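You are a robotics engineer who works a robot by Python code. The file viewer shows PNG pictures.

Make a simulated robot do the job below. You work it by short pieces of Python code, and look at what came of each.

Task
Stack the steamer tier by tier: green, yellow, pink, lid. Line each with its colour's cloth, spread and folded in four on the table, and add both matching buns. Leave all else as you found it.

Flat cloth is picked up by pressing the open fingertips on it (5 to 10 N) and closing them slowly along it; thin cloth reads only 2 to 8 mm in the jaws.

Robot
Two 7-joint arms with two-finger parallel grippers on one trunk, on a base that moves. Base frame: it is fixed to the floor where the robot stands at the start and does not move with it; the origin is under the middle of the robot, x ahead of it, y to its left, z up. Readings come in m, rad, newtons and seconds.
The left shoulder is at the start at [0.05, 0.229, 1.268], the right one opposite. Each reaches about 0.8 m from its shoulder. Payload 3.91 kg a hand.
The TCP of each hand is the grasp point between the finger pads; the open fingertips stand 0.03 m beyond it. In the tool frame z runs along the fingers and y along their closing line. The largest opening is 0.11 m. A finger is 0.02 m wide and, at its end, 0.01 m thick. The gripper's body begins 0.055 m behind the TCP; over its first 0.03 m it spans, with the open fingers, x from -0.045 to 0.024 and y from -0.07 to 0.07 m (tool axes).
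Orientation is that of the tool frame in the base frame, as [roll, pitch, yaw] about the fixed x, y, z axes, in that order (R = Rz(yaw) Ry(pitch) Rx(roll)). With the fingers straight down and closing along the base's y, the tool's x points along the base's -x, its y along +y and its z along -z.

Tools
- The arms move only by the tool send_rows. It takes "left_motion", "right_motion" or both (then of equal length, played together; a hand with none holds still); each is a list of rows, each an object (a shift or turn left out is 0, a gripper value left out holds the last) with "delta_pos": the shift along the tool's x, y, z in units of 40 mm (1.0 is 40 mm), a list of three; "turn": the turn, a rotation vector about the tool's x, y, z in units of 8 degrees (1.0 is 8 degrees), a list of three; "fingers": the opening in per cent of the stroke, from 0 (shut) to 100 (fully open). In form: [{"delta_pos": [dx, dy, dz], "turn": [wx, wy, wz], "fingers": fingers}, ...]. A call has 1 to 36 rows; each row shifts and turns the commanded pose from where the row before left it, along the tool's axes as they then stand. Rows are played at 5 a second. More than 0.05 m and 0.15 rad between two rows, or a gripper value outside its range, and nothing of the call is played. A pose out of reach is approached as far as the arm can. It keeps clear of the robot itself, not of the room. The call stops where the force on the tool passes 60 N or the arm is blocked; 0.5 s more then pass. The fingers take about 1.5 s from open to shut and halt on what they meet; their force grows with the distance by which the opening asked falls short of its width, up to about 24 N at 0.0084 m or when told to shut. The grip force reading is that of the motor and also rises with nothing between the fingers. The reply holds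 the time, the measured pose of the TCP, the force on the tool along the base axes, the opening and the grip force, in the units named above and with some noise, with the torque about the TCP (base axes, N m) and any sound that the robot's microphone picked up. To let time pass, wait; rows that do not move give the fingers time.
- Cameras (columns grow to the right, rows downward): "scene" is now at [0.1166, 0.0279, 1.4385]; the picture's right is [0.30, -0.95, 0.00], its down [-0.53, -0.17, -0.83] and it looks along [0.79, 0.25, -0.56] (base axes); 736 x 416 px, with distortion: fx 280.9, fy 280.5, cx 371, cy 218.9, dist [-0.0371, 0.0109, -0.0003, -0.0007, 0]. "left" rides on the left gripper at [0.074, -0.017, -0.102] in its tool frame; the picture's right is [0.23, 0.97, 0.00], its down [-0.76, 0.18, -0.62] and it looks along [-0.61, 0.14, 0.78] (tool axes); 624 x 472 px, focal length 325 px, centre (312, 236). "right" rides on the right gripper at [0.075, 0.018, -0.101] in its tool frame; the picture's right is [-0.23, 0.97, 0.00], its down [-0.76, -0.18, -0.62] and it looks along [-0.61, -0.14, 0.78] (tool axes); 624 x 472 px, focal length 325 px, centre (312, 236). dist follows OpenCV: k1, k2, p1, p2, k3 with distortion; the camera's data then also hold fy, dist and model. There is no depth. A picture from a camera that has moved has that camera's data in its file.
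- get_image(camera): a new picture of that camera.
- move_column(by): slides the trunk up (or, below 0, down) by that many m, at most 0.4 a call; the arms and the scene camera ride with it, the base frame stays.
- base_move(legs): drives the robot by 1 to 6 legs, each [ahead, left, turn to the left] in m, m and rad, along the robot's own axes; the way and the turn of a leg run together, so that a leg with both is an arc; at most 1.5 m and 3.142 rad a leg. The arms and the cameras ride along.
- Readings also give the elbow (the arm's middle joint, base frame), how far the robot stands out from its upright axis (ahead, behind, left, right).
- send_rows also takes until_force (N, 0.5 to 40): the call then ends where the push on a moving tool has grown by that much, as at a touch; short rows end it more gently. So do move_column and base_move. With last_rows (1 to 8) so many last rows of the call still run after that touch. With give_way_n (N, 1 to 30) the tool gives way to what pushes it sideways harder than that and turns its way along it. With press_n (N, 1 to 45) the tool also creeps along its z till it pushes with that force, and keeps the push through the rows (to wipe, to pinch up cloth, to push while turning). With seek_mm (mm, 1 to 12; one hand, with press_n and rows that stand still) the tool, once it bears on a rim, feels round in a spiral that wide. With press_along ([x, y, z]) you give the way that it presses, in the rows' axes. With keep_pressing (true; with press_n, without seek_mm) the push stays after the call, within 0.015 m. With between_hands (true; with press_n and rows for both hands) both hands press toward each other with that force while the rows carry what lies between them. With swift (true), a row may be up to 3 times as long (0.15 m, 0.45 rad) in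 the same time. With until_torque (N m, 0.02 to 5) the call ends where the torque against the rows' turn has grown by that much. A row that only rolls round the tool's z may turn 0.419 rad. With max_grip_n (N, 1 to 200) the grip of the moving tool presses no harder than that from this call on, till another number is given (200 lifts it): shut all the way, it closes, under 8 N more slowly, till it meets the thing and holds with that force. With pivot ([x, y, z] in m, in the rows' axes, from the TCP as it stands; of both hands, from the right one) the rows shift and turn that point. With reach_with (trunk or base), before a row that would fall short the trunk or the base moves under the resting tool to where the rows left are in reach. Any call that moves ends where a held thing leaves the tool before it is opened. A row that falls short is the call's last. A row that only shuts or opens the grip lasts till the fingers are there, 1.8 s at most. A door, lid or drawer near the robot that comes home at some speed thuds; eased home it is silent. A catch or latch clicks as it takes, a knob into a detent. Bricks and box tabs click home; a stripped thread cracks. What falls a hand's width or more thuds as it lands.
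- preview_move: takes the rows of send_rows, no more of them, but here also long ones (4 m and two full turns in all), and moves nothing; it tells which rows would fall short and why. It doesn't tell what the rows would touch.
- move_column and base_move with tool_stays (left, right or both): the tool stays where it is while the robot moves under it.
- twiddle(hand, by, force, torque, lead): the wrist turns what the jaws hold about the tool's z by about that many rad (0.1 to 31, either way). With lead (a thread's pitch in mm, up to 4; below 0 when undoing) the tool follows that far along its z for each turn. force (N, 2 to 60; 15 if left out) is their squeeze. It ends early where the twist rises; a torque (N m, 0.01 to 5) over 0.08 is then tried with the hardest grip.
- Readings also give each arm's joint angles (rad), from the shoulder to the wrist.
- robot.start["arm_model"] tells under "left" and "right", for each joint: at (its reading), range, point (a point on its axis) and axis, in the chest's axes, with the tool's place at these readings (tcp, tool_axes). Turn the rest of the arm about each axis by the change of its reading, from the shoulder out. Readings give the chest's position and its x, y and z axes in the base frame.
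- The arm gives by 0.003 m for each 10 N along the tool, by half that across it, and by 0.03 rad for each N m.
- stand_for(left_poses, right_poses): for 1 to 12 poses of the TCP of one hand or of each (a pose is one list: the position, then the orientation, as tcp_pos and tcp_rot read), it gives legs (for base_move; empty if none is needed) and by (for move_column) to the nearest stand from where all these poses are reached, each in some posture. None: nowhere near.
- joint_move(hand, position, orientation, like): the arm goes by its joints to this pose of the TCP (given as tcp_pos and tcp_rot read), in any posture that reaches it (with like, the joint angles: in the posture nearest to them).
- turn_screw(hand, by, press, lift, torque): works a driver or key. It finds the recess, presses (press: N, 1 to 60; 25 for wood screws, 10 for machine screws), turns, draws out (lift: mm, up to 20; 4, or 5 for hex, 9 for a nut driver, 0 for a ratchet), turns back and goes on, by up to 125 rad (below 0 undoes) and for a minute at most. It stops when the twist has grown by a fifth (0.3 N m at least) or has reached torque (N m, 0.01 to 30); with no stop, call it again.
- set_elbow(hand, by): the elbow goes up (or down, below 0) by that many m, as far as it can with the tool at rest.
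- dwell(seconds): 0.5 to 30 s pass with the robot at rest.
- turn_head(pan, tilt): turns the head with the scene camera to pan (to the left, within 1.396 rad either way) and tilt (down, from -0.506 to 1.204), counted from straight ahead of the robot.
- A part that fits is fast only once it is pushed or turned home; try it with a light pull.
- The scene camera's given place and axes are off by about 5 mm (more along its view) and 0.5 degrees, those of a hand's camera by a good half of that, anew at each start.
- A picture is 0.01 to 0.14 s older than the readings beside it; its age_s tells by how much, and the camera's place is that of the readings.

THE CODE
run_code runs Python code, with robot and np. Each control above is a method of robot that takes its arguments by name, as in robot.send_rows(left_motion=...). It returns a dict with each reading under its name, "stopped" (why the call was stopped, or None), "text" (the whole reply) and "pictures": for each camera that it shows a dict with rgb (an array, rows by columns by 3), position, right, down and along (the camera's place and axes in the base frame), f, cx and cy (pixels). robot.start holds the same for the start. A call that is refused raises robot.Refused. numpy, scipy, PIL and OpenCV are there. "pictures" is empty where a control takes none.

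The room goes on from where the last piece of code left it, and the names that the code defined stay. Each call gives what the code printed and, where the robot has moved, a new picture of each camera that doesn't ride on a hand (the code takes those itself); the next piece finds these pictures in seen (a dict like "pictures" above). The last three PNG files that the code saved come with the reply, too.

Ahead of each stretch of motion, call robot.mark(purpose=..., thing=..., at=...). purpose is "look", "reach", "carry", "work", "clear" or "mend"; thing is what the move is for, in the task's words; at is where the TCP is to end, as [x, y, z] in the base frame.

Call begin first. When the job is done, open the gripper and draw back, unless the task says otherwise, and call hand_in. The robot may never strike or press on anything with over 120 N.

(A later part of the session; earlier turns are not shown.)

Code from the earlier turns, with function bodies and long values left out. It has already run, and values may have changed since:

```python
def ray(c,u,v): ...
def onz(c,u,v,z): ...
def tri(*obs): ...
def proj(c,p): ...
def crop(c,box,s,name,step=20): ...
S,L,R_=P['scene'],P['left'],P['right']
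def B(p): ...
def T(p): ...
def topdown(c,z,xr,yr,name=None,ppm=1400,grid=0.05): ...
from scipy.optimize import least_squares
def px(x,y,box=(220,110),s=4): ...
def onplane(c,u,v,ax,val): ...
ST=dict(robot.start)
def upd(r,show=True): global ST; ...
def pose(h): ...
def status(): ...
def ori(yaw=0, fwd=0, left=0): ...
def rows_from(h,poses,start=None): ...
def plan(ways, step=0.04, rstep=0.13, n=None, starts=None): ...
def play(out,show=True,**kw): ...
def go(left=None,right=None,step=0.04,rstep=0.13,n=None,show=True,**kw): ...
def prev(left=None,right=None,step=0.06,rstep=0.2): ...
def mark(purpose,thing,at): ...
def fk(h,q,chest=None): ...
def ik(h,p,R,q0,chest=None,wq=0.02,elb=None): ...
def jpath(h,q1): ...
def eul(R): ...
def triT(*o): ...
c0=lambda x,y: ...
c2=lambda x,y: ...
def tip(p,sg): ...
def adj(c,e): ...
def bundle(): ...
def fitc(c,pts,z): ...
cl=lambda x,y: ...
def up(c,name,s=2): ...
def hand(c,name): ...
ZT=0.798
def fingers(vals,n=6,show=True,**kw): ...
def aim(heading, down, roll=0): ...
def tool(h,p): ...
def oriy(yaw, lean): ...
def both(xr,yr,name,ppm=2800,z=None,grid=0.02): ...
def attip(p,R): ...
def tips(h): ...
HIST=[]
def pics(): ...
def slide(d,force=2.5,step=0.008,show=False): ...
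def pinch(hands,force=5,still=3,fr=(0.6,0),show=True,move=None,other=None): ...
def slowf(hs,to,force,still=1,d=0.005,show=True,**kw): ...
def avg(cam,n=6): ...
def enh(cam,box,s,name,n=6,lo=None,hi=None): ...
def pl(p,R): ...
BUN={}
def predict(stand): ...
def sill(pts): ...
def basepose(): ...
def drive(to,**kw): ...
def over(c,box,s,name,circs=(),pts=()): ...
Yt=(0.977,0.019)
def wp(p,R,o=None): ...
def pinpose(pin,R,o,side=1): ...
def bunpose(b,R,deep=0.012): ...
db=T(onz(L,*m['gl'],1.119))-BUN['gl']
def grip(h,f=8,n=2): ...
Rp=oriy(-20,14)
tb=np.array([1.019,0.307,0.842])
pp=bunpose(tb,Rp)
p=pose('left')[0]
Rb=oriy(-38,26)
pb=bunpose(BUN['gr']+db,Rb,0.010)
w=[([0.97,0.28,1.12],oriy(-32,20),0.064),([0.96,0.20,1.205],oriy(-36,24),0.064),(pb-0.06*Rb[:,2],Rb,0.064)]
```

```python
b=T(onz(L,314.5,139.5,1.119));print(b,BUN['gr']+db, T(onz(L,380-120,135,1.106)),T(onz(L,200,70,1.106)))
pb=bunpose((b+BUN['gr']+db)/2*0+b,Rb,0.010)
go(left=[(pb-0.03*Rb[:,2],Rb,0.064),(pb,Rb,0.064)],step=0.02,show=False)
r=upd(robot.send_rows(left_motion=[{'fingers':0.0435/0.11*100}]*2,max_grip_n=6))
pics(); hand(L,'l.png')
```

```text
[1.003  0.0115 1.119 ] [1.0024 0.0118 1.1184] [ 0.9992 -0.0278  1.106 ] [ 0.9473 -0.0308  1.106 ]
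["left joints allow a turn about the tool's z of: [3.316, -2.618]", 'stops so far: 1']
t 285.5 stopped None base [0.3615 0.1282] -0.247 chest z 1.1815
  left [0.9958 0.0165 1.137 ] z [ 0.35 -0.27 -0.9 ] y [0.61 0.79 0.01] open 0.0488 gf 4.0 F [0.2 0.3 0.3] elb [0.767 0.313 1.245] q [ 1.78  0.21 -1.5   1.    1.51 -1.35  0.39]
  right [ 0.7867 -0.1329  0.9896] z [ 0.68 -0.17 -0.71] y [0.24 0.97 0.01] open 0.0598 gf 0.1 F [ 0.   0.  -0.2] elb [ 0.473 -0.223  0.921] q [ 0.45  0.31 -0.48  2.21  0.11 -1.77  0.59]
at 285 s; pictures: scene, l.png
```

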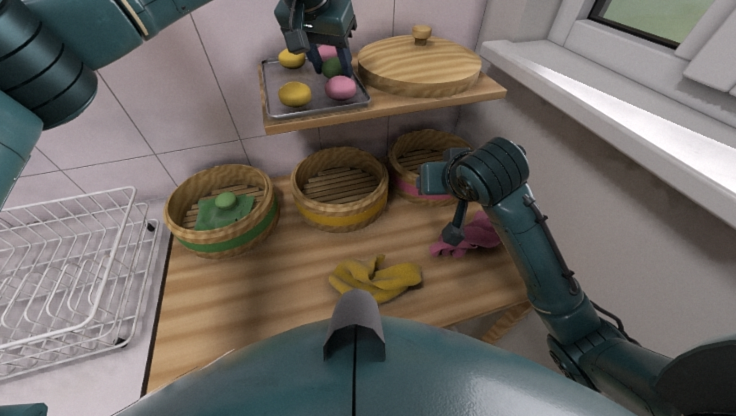

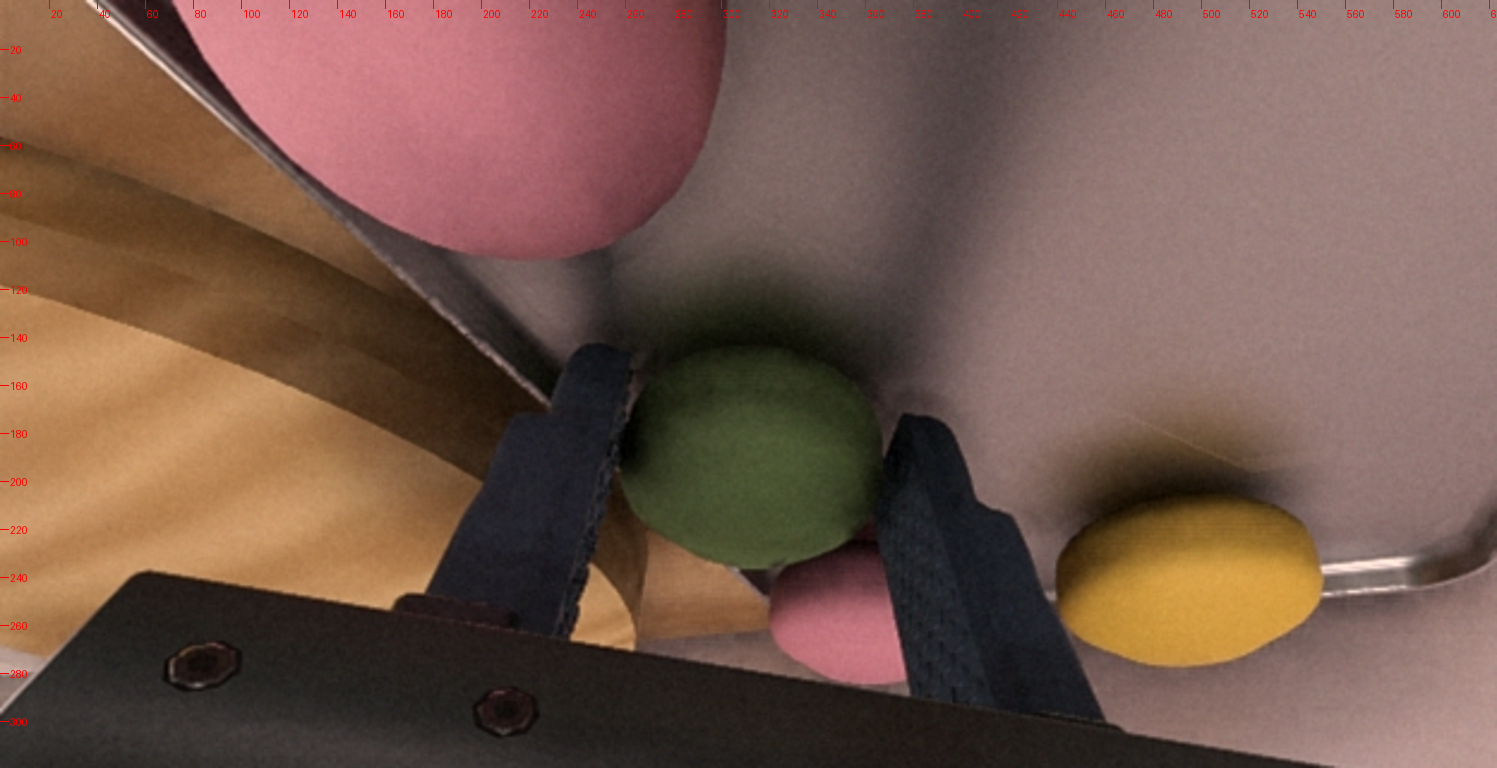

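```python
Rp=oriy(-15,16);tb=np.array([0.961,0.307,0.841]);pp=bunpose(tb,Rp,0.010)
mark('carry','green bun',pp)
p=pose('left')[0]
go(left=[(p+[-0.006,0.005,0.045],Rb,None),([0.965,0.14,1.198],Rb,None),([0.955,0.28,1.15],oriy(-26,20),None),(pp+[0,0,0.10],Rp,None),(pp+[0,0,0.012],Rp,None)],show=True)
go(left=[(pp+[0,0,-0.008],Rp,None)],step=0.006,until_force=1.0)
pics(); hand(L,'l0.png')
if ST['left_opening']>0.04 and ST['stopped']:
    mark('clear','green bun',[0.94,0.29,0.97])
    go(left=[(None,None,0.064)],n=1,show=False)
    p=pose('left')[0]
    go(left=[(p-0.04*Rp[:,2],Rp,0.064),([0.945,0.29,0.98],oriy(-10,20),0.05)],show=True)
    pics(); hand(L,'l.png'); crop(S,(130,110,420,280),5,'s.png')
```

```text
["left joints allow a turn about the tool's z of: [3.665, -2.269]", 'stops so far: 1']
t 289.1 stopped None base [0.3615 0.1282] -0.247 chest z 1.1817
  left [0.9548 0.3082 0.871 ] z [ 0.26 -0.07 -0.96] y [ 0.26  0.97 -0.  ] open 0.0449 gf 3.3 F [-0.1  0.  -0.3] elb [0.707 0.531 1.144] q [ 1.39  0.96 -1.72  1.57  1.28 -1.05  0.69]
  right [ 0.7867 -0.133   0.9893] z [ 0.68 -0.17 -0.71] y [0.24 0.97 0.01] open 0.0598 gf 0.0 F [ 0.   0.  -0.3] elb [ 0.472 -0.223  0.921] q [ 0.45  0.31 -0.49  2.21  0.11 -1.77  0.59]
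["left joints allow a turn about the tool's z of: [3.665, -2.269]", 'stops so far: 1', "stopped in row 5 (left hand): the force on the tool changed by as much as was asked; the commanded pose now lies on the row's line, as far along as the tool got"]
t 290.6 stopped stopped in row 5 (left hand): the force on the tool changed by as much as was asked; the commanded pose now lies on the row's line, as far along as the tool got base [0.3615 0.1282] -0.247 chest z 1.1817
  left [0.9556 0.3087 0.8586] z [ 0.26 -0.07 -0.96] y [ 0.26  0.97 -0.  ] open 0.0449 gf 2.3 F [ 0.1 -0.1 -0.2] elb [0.708 0.527 1.138] q [ 1.36  0.95 -1.72  1.55  1.27 -1.03  0.69]
  right [ 0.7866 -0.1329  0.9895] z [ 0.68 -0.17 -0.71] y [0.24 0.97 0.01] open 0.0598 gf 0.2 F [-0.1  0.1  0. ] elb [ 0.473 -0.223  0.921] q [ 0.45  0.31 -0.48  2.21  0.11 -1.77  0.59]
['left_mean force: [0.12, 0.01, -0.01]', 'right_mean force: [-0.08, -0.08, -0.15]', "left joints allow a turn about the tool's z of: [3.665, -2.269]", 'stops so far: 1']
["left joints allow a turn about the tool's z of: [3.84, -2.094]", 'stops so far: 1']
t 292.6 stopped None base [0.3615 0.1282] -0.247 chest z 1.181
  left [0.9438 0.2893 0.9794] z [ 0.34 -0.06 -0.94] y [ 0.17  0.99 -0.  ] open 0.0518 gf 0.2 F [0.1 0.2 0.1] elb [0.701 0.542 1.178] q [ 1.56  1.01 -1.63  1.77  1.28 -1.27  0.88]
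  right [ 0.7866 -0.1329  0.9897] z [ 0.68 -0.17 -0.71] y [0.24 0.97 0.01] open 0.0598 gf 0.0 F [-0.1  0.  -0.3] elb [ 0.473 -0.223  0.92 ] q [ 0.45  0.31 -0.48  2.21  0.11 -1.77  0.59]
at 293 s; pictures: scene, l0.png, l.png, s.png
```

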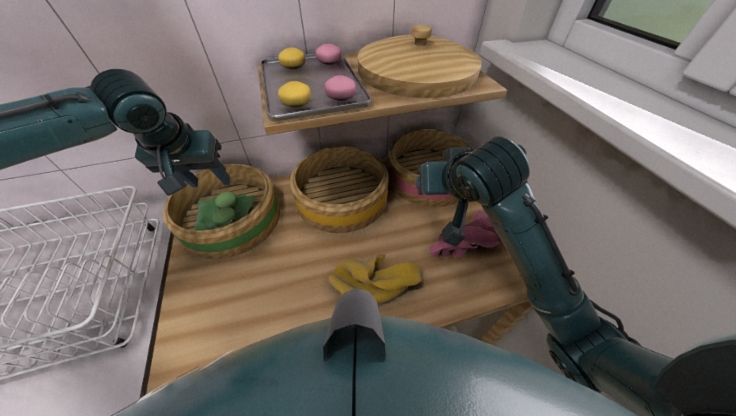

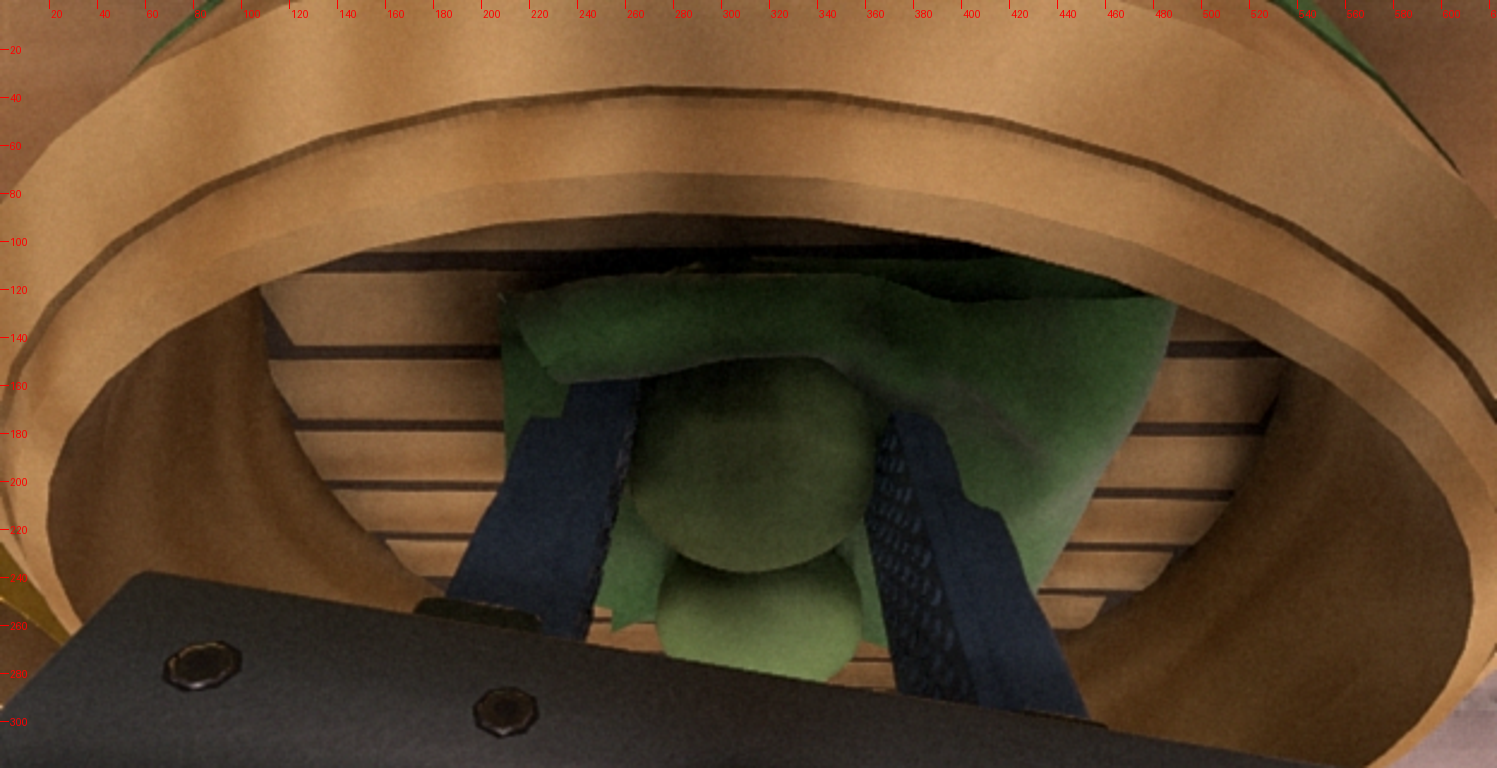

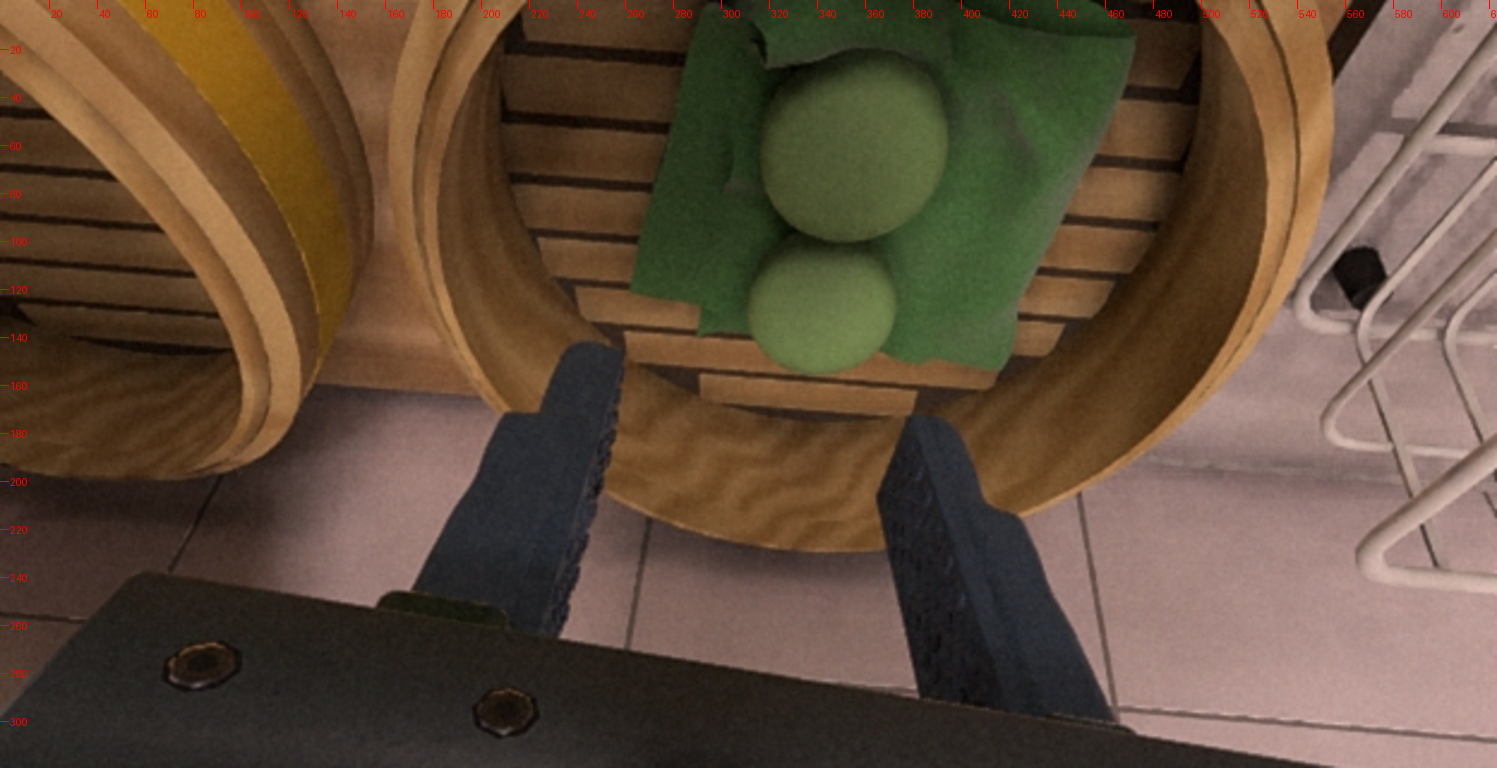

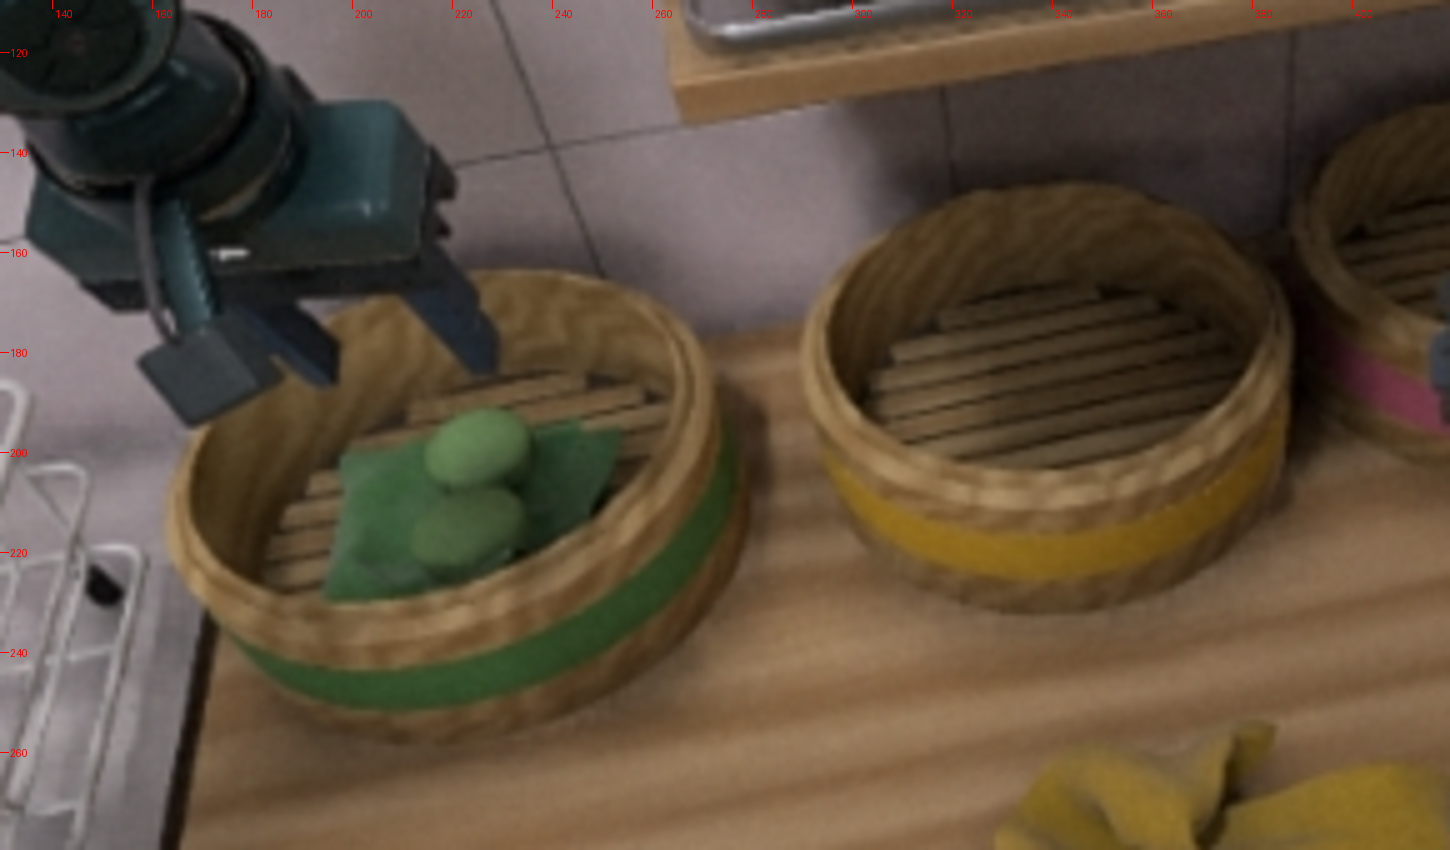

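```python
La=HIST[-2][1] if np.allclose(HIST[-1][1]['position'],L['position']) else HIST[-1][1]
Lb=L;print(T(La['position']),T(Lb['position']),len(HIST))
crop(La,(0,0,624,300),2.6,'a.png');crop(Lb,(0,0,260,260),5,'b.png',10);crop(Lb,(440,0,624,260),5,'c.png',10)
```

```text
[0.8555 0.3164 0.9398] [0.8378 0.2892 1.053 ] 54
at 293 s; pictures: a.png, b.png, c.png
```

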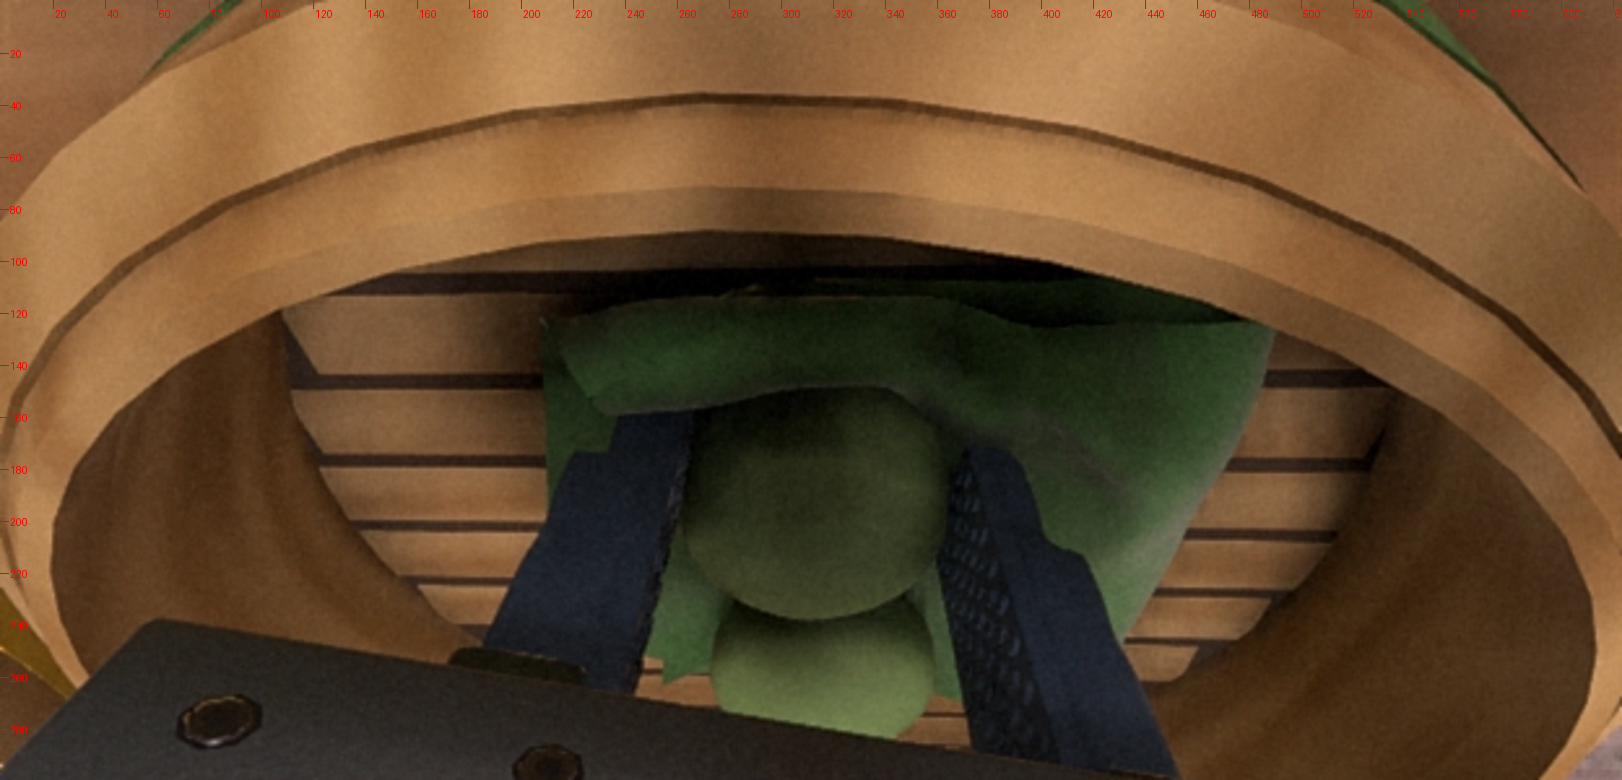

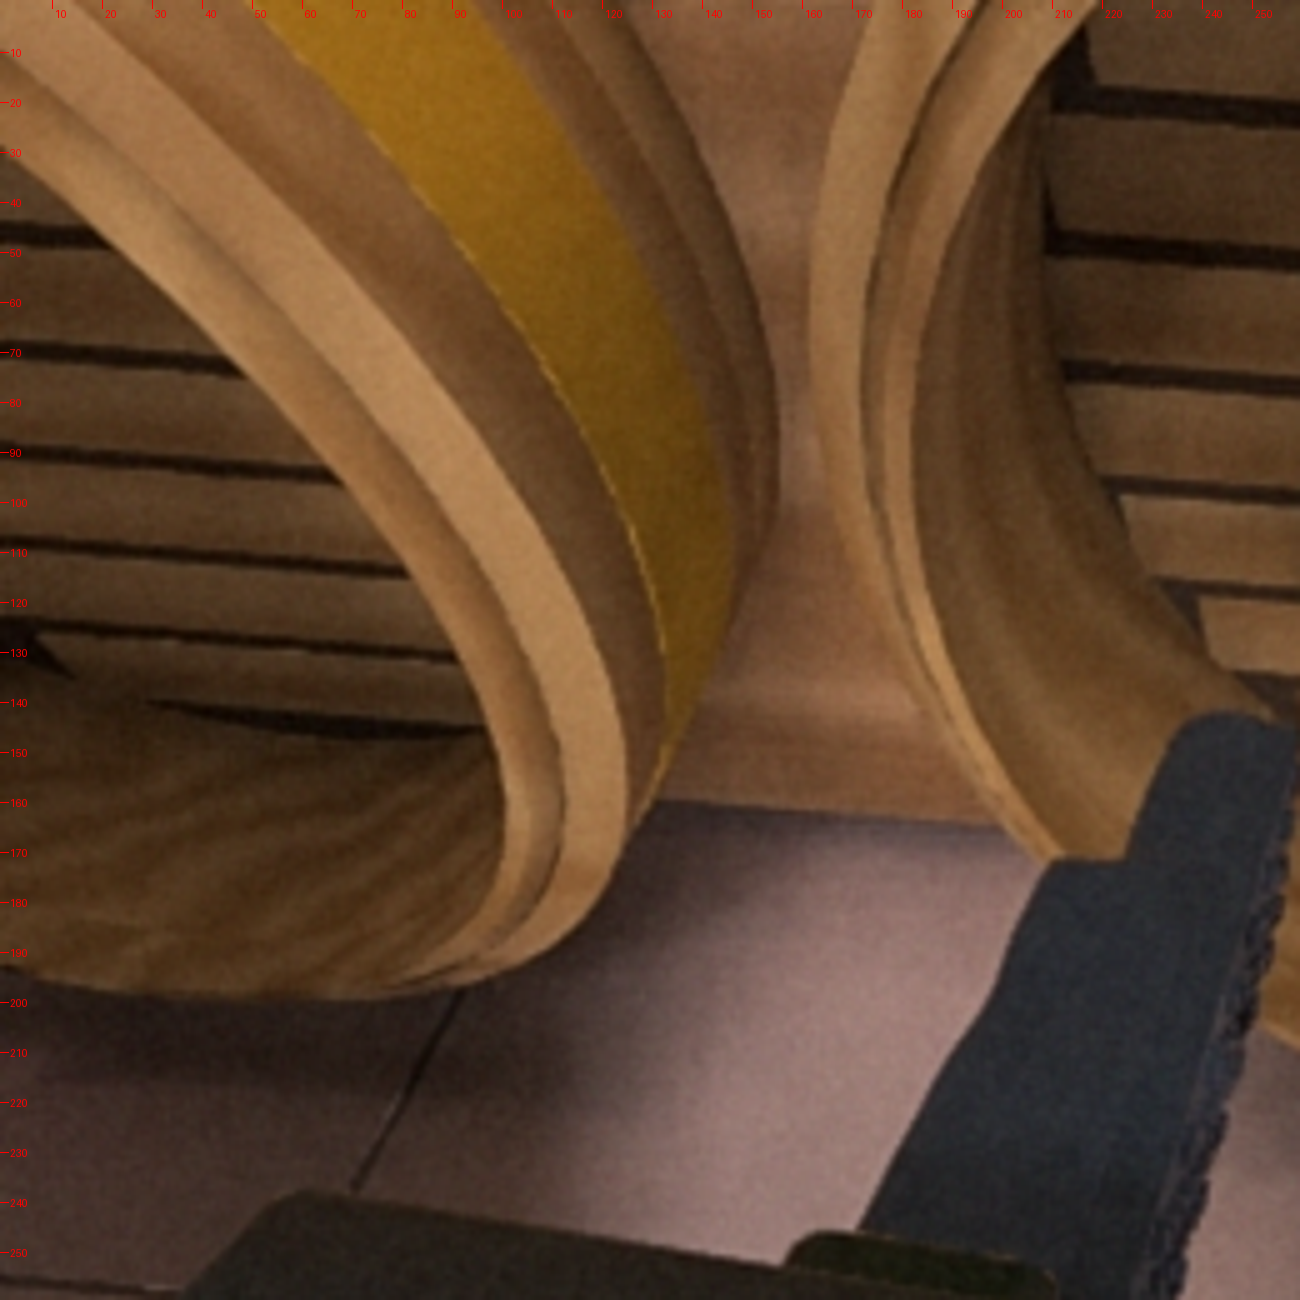

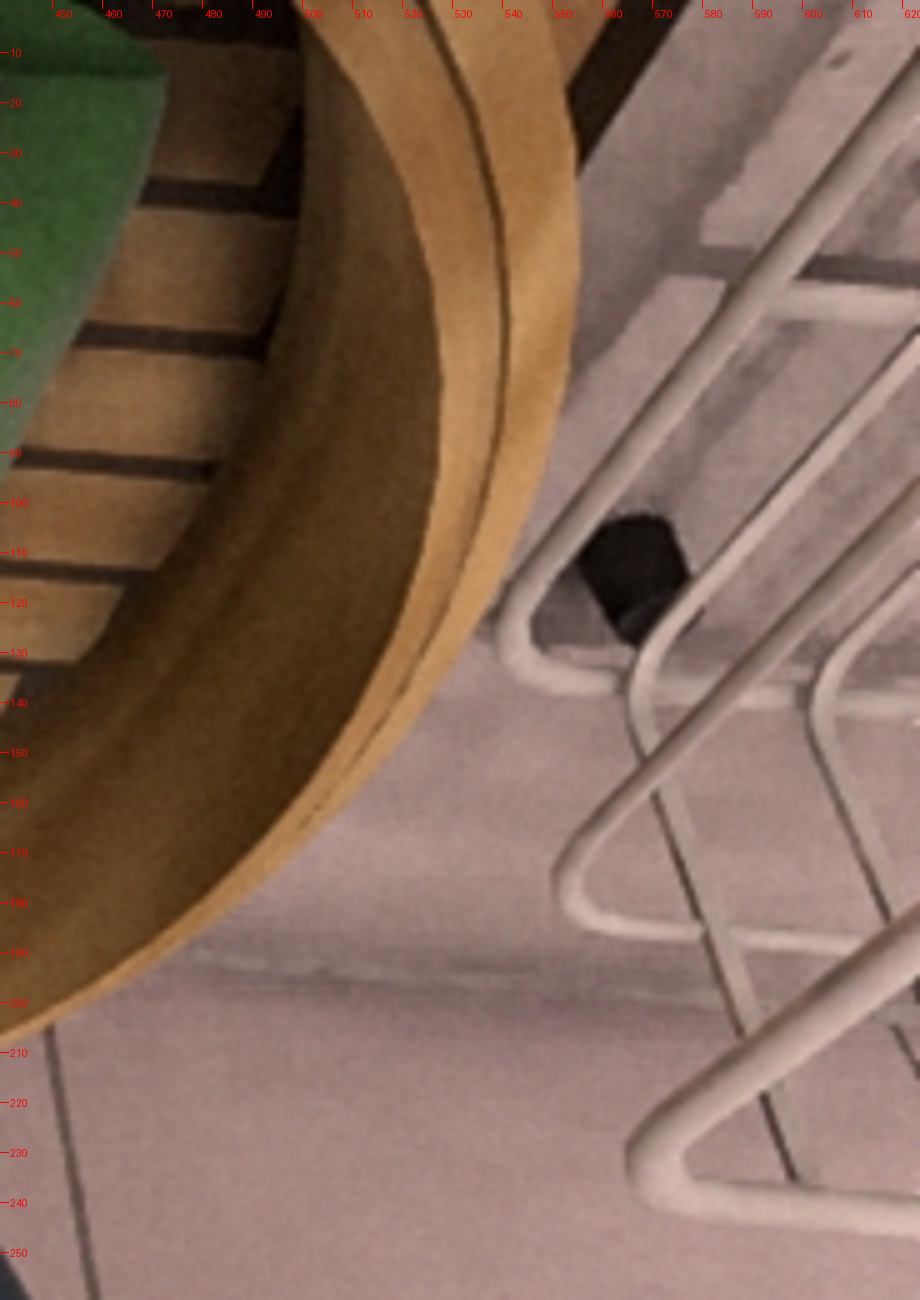

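```python
def fit3(views,x0):
    def res(a):
        out=[]
        for c,pts in views:
            q=np.array([T(onz(c,*p,a[2])) for p in pts]);out+=list(np.hypot(q[:,0]-a[0],q[:,1]-a[1])-a[3])
        return out
    f=least_squares(res,x0);return f.x.round(4),round(float(np.std(f.fun)),4)
A=lambda x,y:(x/2.6-.5,y/2.6-.5);Bq=lambda x,y:(x/5-.5,y/5-.5);Cq=lambda x,y:(440+x/5-.5,y/5-.5)
innerA=[A(*p) for p in [(52,570),(75,470),(180,360),(390,275),(705,231),(1055,261),(1330,352),(1520,475),(1592,600),(1578,725)]]
innerB=[Bq(*p) for p in [(1085,25),(965,210),(912,400),(935,620),(1040,845)]]+[Cq(*p) for p in [(350,80),(425,270),(438,480),(370,700),(200,895)]]+[(320,228.5)]
lineA=[A(*p) for p in [(15,415),(130,265),(355,150),(700,97),(1085,131),(1395,243),(1580,390)]]
lineB=[Bq(*p) for p in [(975,10),(890,190),(862,400),(900,610),(970,770)]]+[Cq(*p) for p in [(432,10),(495,200),(500,430),(440,630),(330,795)]]
outA=[A(*p) for p in [(5,215),(55,157),(165,72),(300,5),(1240,8),(1440,85),(1590,200)]]
outB=[Bq(*p) for p in [(860,10),(812,250),(830,480),(900,670)]]+[Cq(*p) for p in [(550,20),(580,240),(545,490),(450,690)]]
for nm,a,b in [('inner',innerA,innerB),('line',lineA,lineB),('outer',outA,outB)]: print(nm,fit3([(La,a),(Lb,b)],[0.99,0.305,0.885,0.11]))
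yin=[Bq(*p) for p in [(5,150),(210,330),(400,550),(490,730),(495,880),(400,980),(200,997),(10,972)]]
yout=[Bq(*p) for p in [(130,25),(330,240),(520,490),(615,700),(610,880)]]
ybot=[Bq(*p) for p in [(620,10),(710,180),(772,380),(770,510)]]
for z in (0.88,0.885,0.89): print(z,fitc(Lb,yin,z),fitc(Lb,yout,z-0.008))
print([ (np.hypot(*(T(onz(Lb,*p,ZT))[:2]-Yt))).round(4) for p in ybot])
for z in (0.9,0.92,0.94): print('rack',[T(onz(Lb,*Cq(*p),z)).round(3) for p in [(650,1160),(915,920)]])
crop(S,(90,170,200,270),9,'s.png',10)
```

```text
inner (array([0.9932, 0.3051, 0.8841, 0.1063]), 0.0008)
line (array([0.9946, 0.3052, 0.8782, 0.114 ]), 0.0004)
outer (array([0.9944, 0.3058, 0.8731, 0.1216]), 0.0006)
0.88 [0.9899 0.0175 0.1085] [0.9859 0.0134 0.1284]
0.885 [0.9855 0.0254 0.1053] [0.9818 0.021  0.1249]
0.89 [0.9811 0.0332 0.1022] [0.9777 0.0286 0.1213]
[np.float64(0.1213), np.float64(0.1232), np.float64(0.1256), np.float64(0.1265)]
rack [array([1.047, 0.491, 0.9  ]), array([0.99 , 0.484, 0.9  ])]
rack [array([1.019, 0.465, 0.92 ]), array([0.97 , 0.459, 0.92 ])]
rack [array([0.992, 0.439, 0.94 ]), array([0.95 , 0.433, 0.94 ])]
at 293 s; pictures: s.png
```

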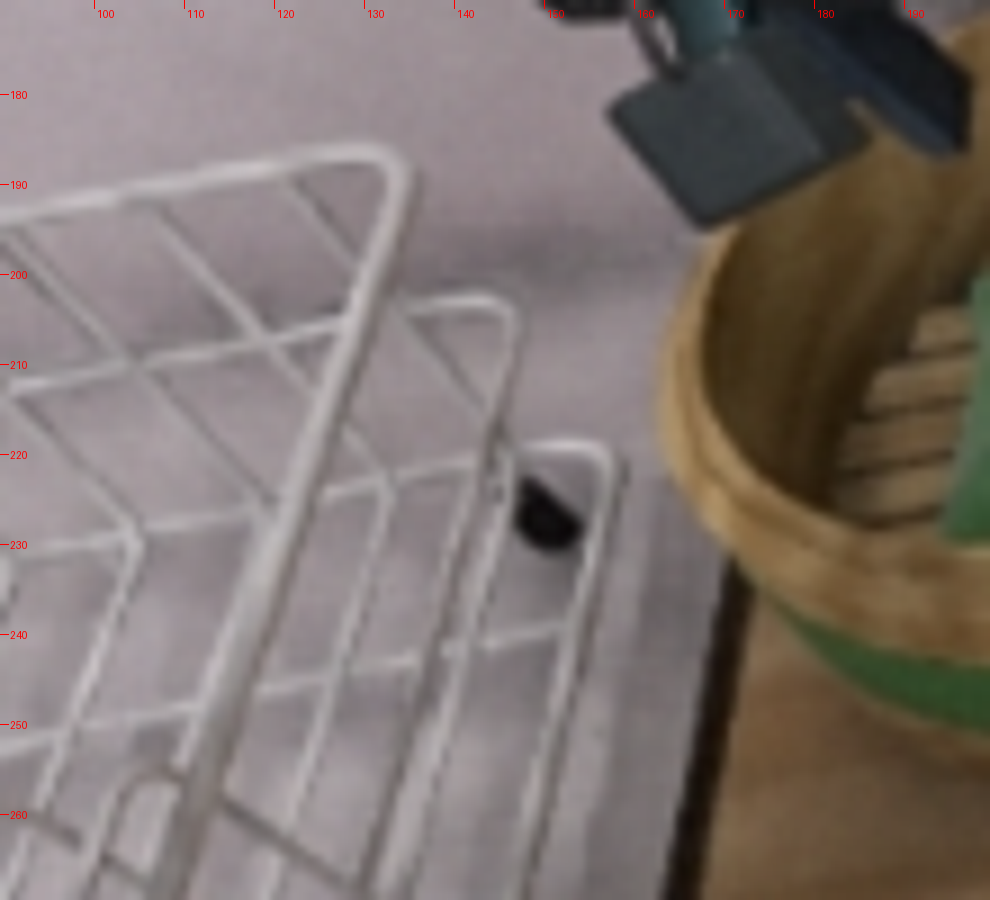

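```python
print(triT((S,133,188),(Lb,*Cq(650,1170))))
G=np.array([0.994,0.3055]);Yt=np.array([0.985,0.0235])
def rimpose(c,ang,lean,z):
    a=np.radians(ang);return np.array([c[0]+0.1135*np.cos(a),c[1]+0.1135*np.sin(a),z]),oriy(ang-90,lean)
pt,Rt=rimpose(Yt,100,42,0.868)
mark('reach','yellow tier',pt)
w=[([0.91,0.21,0.965],oriy(2,34),0.04),(pt-0.075*Rt[:,2],Rt,0.036)]
prev(left=w+[(pt,Rt,0.036)])
go(left=w,step=0.03)
pics(); over(L,(0,0,624,320),2.4,'l.png',[(*Yt,0.884,0.106,'red'),(*Yt,0.874,0.1215,'blue'),(*G,0.884,0.106,'red'),(*G,0.874,0.1215,'blue')]); crop(S,(170,80,420,280),5,'s.png')
```

```text
(array([1.0119, 0.4564, 0.9287]), [0.0013, 0.0013])
every row is in reach
["left joints allow a turn about the tool's z of: [5.236, -2.269]", 'stops so far: 1']
t 294.6 stopped None base [0.3615 0.1282] -0.247 chest z 1.1821
  left [0.9161 0.1266 0.9237] z [ 0.66  0.12 -0.74] y [-0.17  0.98  0.  ] open 0.0367 gf 0.0 F [ 0.2 -0.2  1.2] elb [0.765 0.396 1.129] q [ 1.39  0.48 -1.72  1.76  0.65 -1.52  1.82]
  right [ 0.7868 -0.133   0.9896] z [ 0.68 -0.17 -0.71] y [0.24 0.97 0.01] open 0.0598 gf 0.0 F [-0.2  0.1  0.1] elb [ 0.472 -0.223  0.921] q [ 0.45  0.31 -0.49  2.21  0.11 -1.77  0.59]
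at 295 s; pictures: scene, l.png, s.png
```

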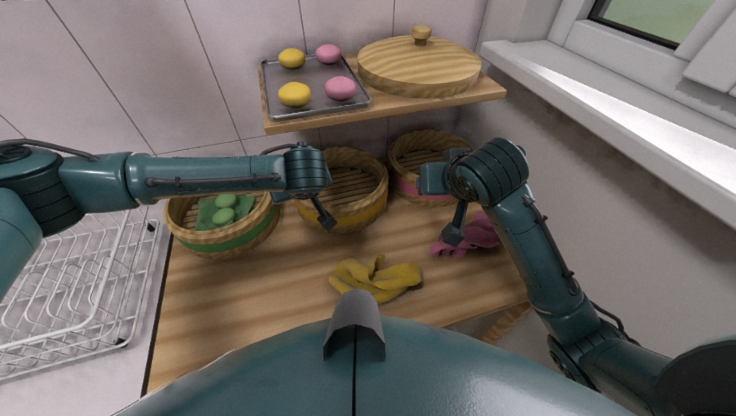

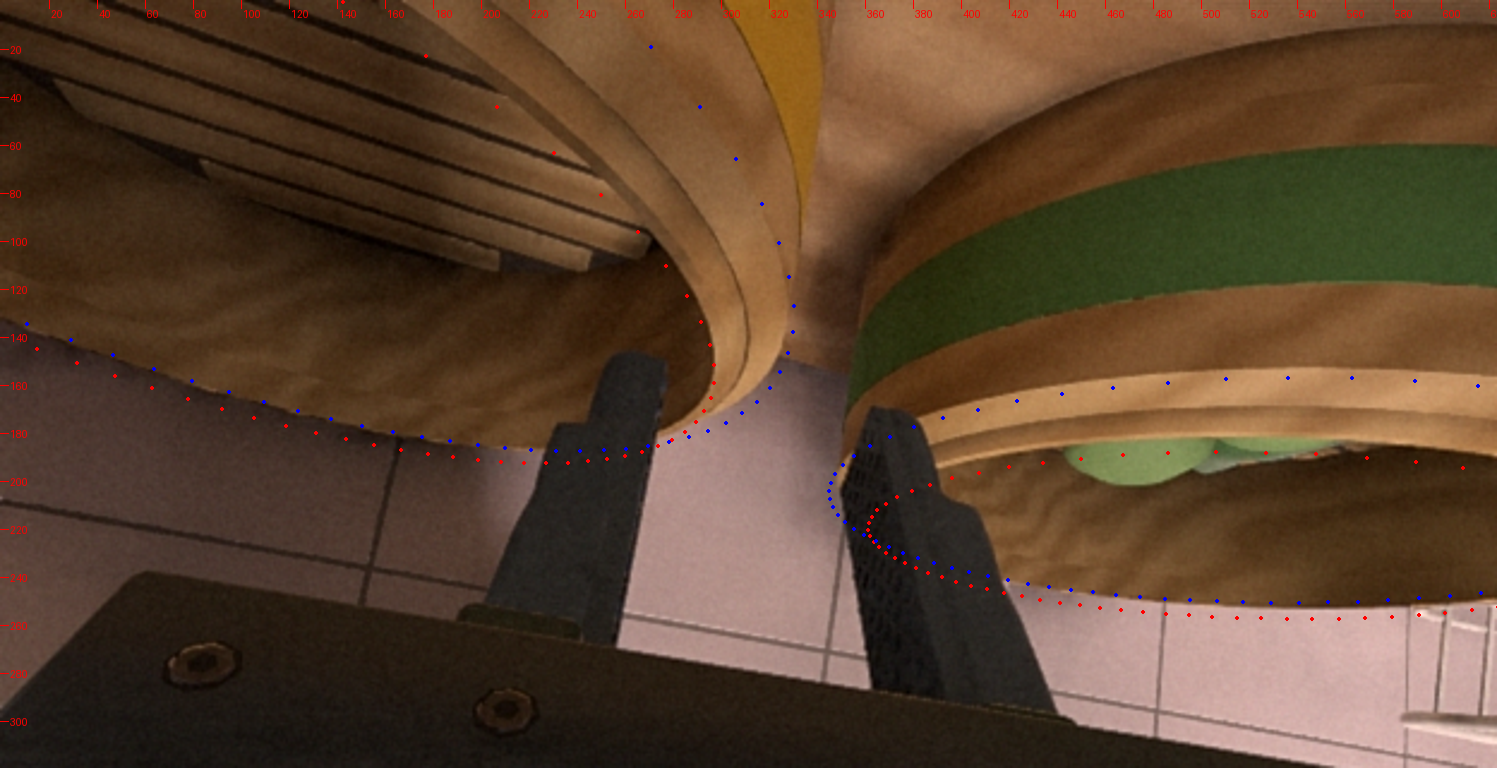

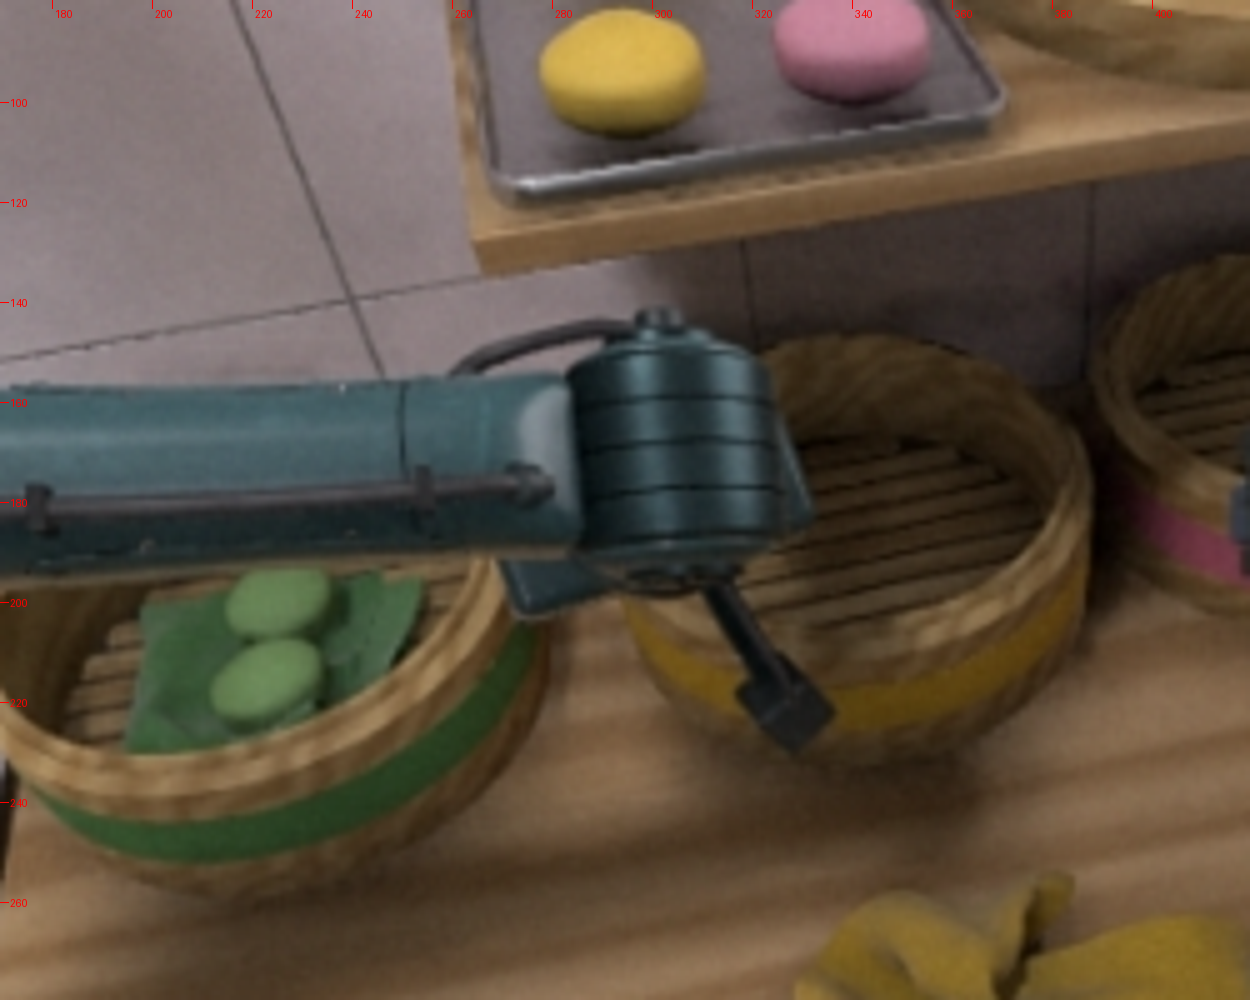

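```python
pt=pt+[0,0,-0.001]
go(left=[(pt,Rt,0.036)],step=0.012,until_force=4)
if not ST['stopped']:
    grip('left',200,2)
pics(); hand(L,'l.png'); crop(S,(170,80,420,280),5,'s.png');print(ST['left_moment']);F0=np.array(ST['left_wrist_force']);M0=np.array(ST['left_moment'])
```

```text
["left joints allow a turn about the tool's z of: [5.236, -2.269]", 'stops so far: 1']
t 298.1 stopped None base [0.3615 0.1282] -0.247 chest z 1.1817
  left [0.9652 0.1357 0.8673] z [ 0.66  0.12 -0.74] y [-0.17  0.99  0.  ] open 0.0367 gf 0.0 F [0.5 0.2 0.7] elb [0.763 0.386 1.109] q [ 1.33  0.45 -1.78  1.51  0.6  -1.31  1.77]
  right [ 0.7866 -0.1329  0.9896] z [ 0.68 -0.17 -0.71] y [0.24 0.97 0.01] open 0.0598 gf 0.0 F [ 0.1  0.3 -0.2] elb [ 0.473 -0.223  0.921] q [ 0.45  0.31 -0.48  2.21  0.11 -1.77  0.59]
t 299.1 stopped None base [0.3615 0.1282] -0.247 chest z 1.1817
  left [0.965  0.1349 0.8679] z [ 0.66  0.12 -0.74] y [-0.17  0.98  0.  ] open 0.0159 gf 23.9 F [ 1.1 -1.4  2.7] elb [0.762 0.386 1.109] q [ 1.33  0.45 -1.78  1.51  0.6  -1.31  1.77]
  right [ 0.7866 -0.1329  0.9896] z [ 0.68 -0.17 -0.71] y [0.24 0.97 0.01] open 0.0598 gf 0.1 F [-0.1  0.1 -0.2] elb [ 0.472 -0.223  0.921] q [ 0.45  0.31 -0.49  2.21  0.11 -1.77  0.59]
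[-0.06, 0.07, 0.03]
at 299 s; pictures: scene, l.png, s.png
```

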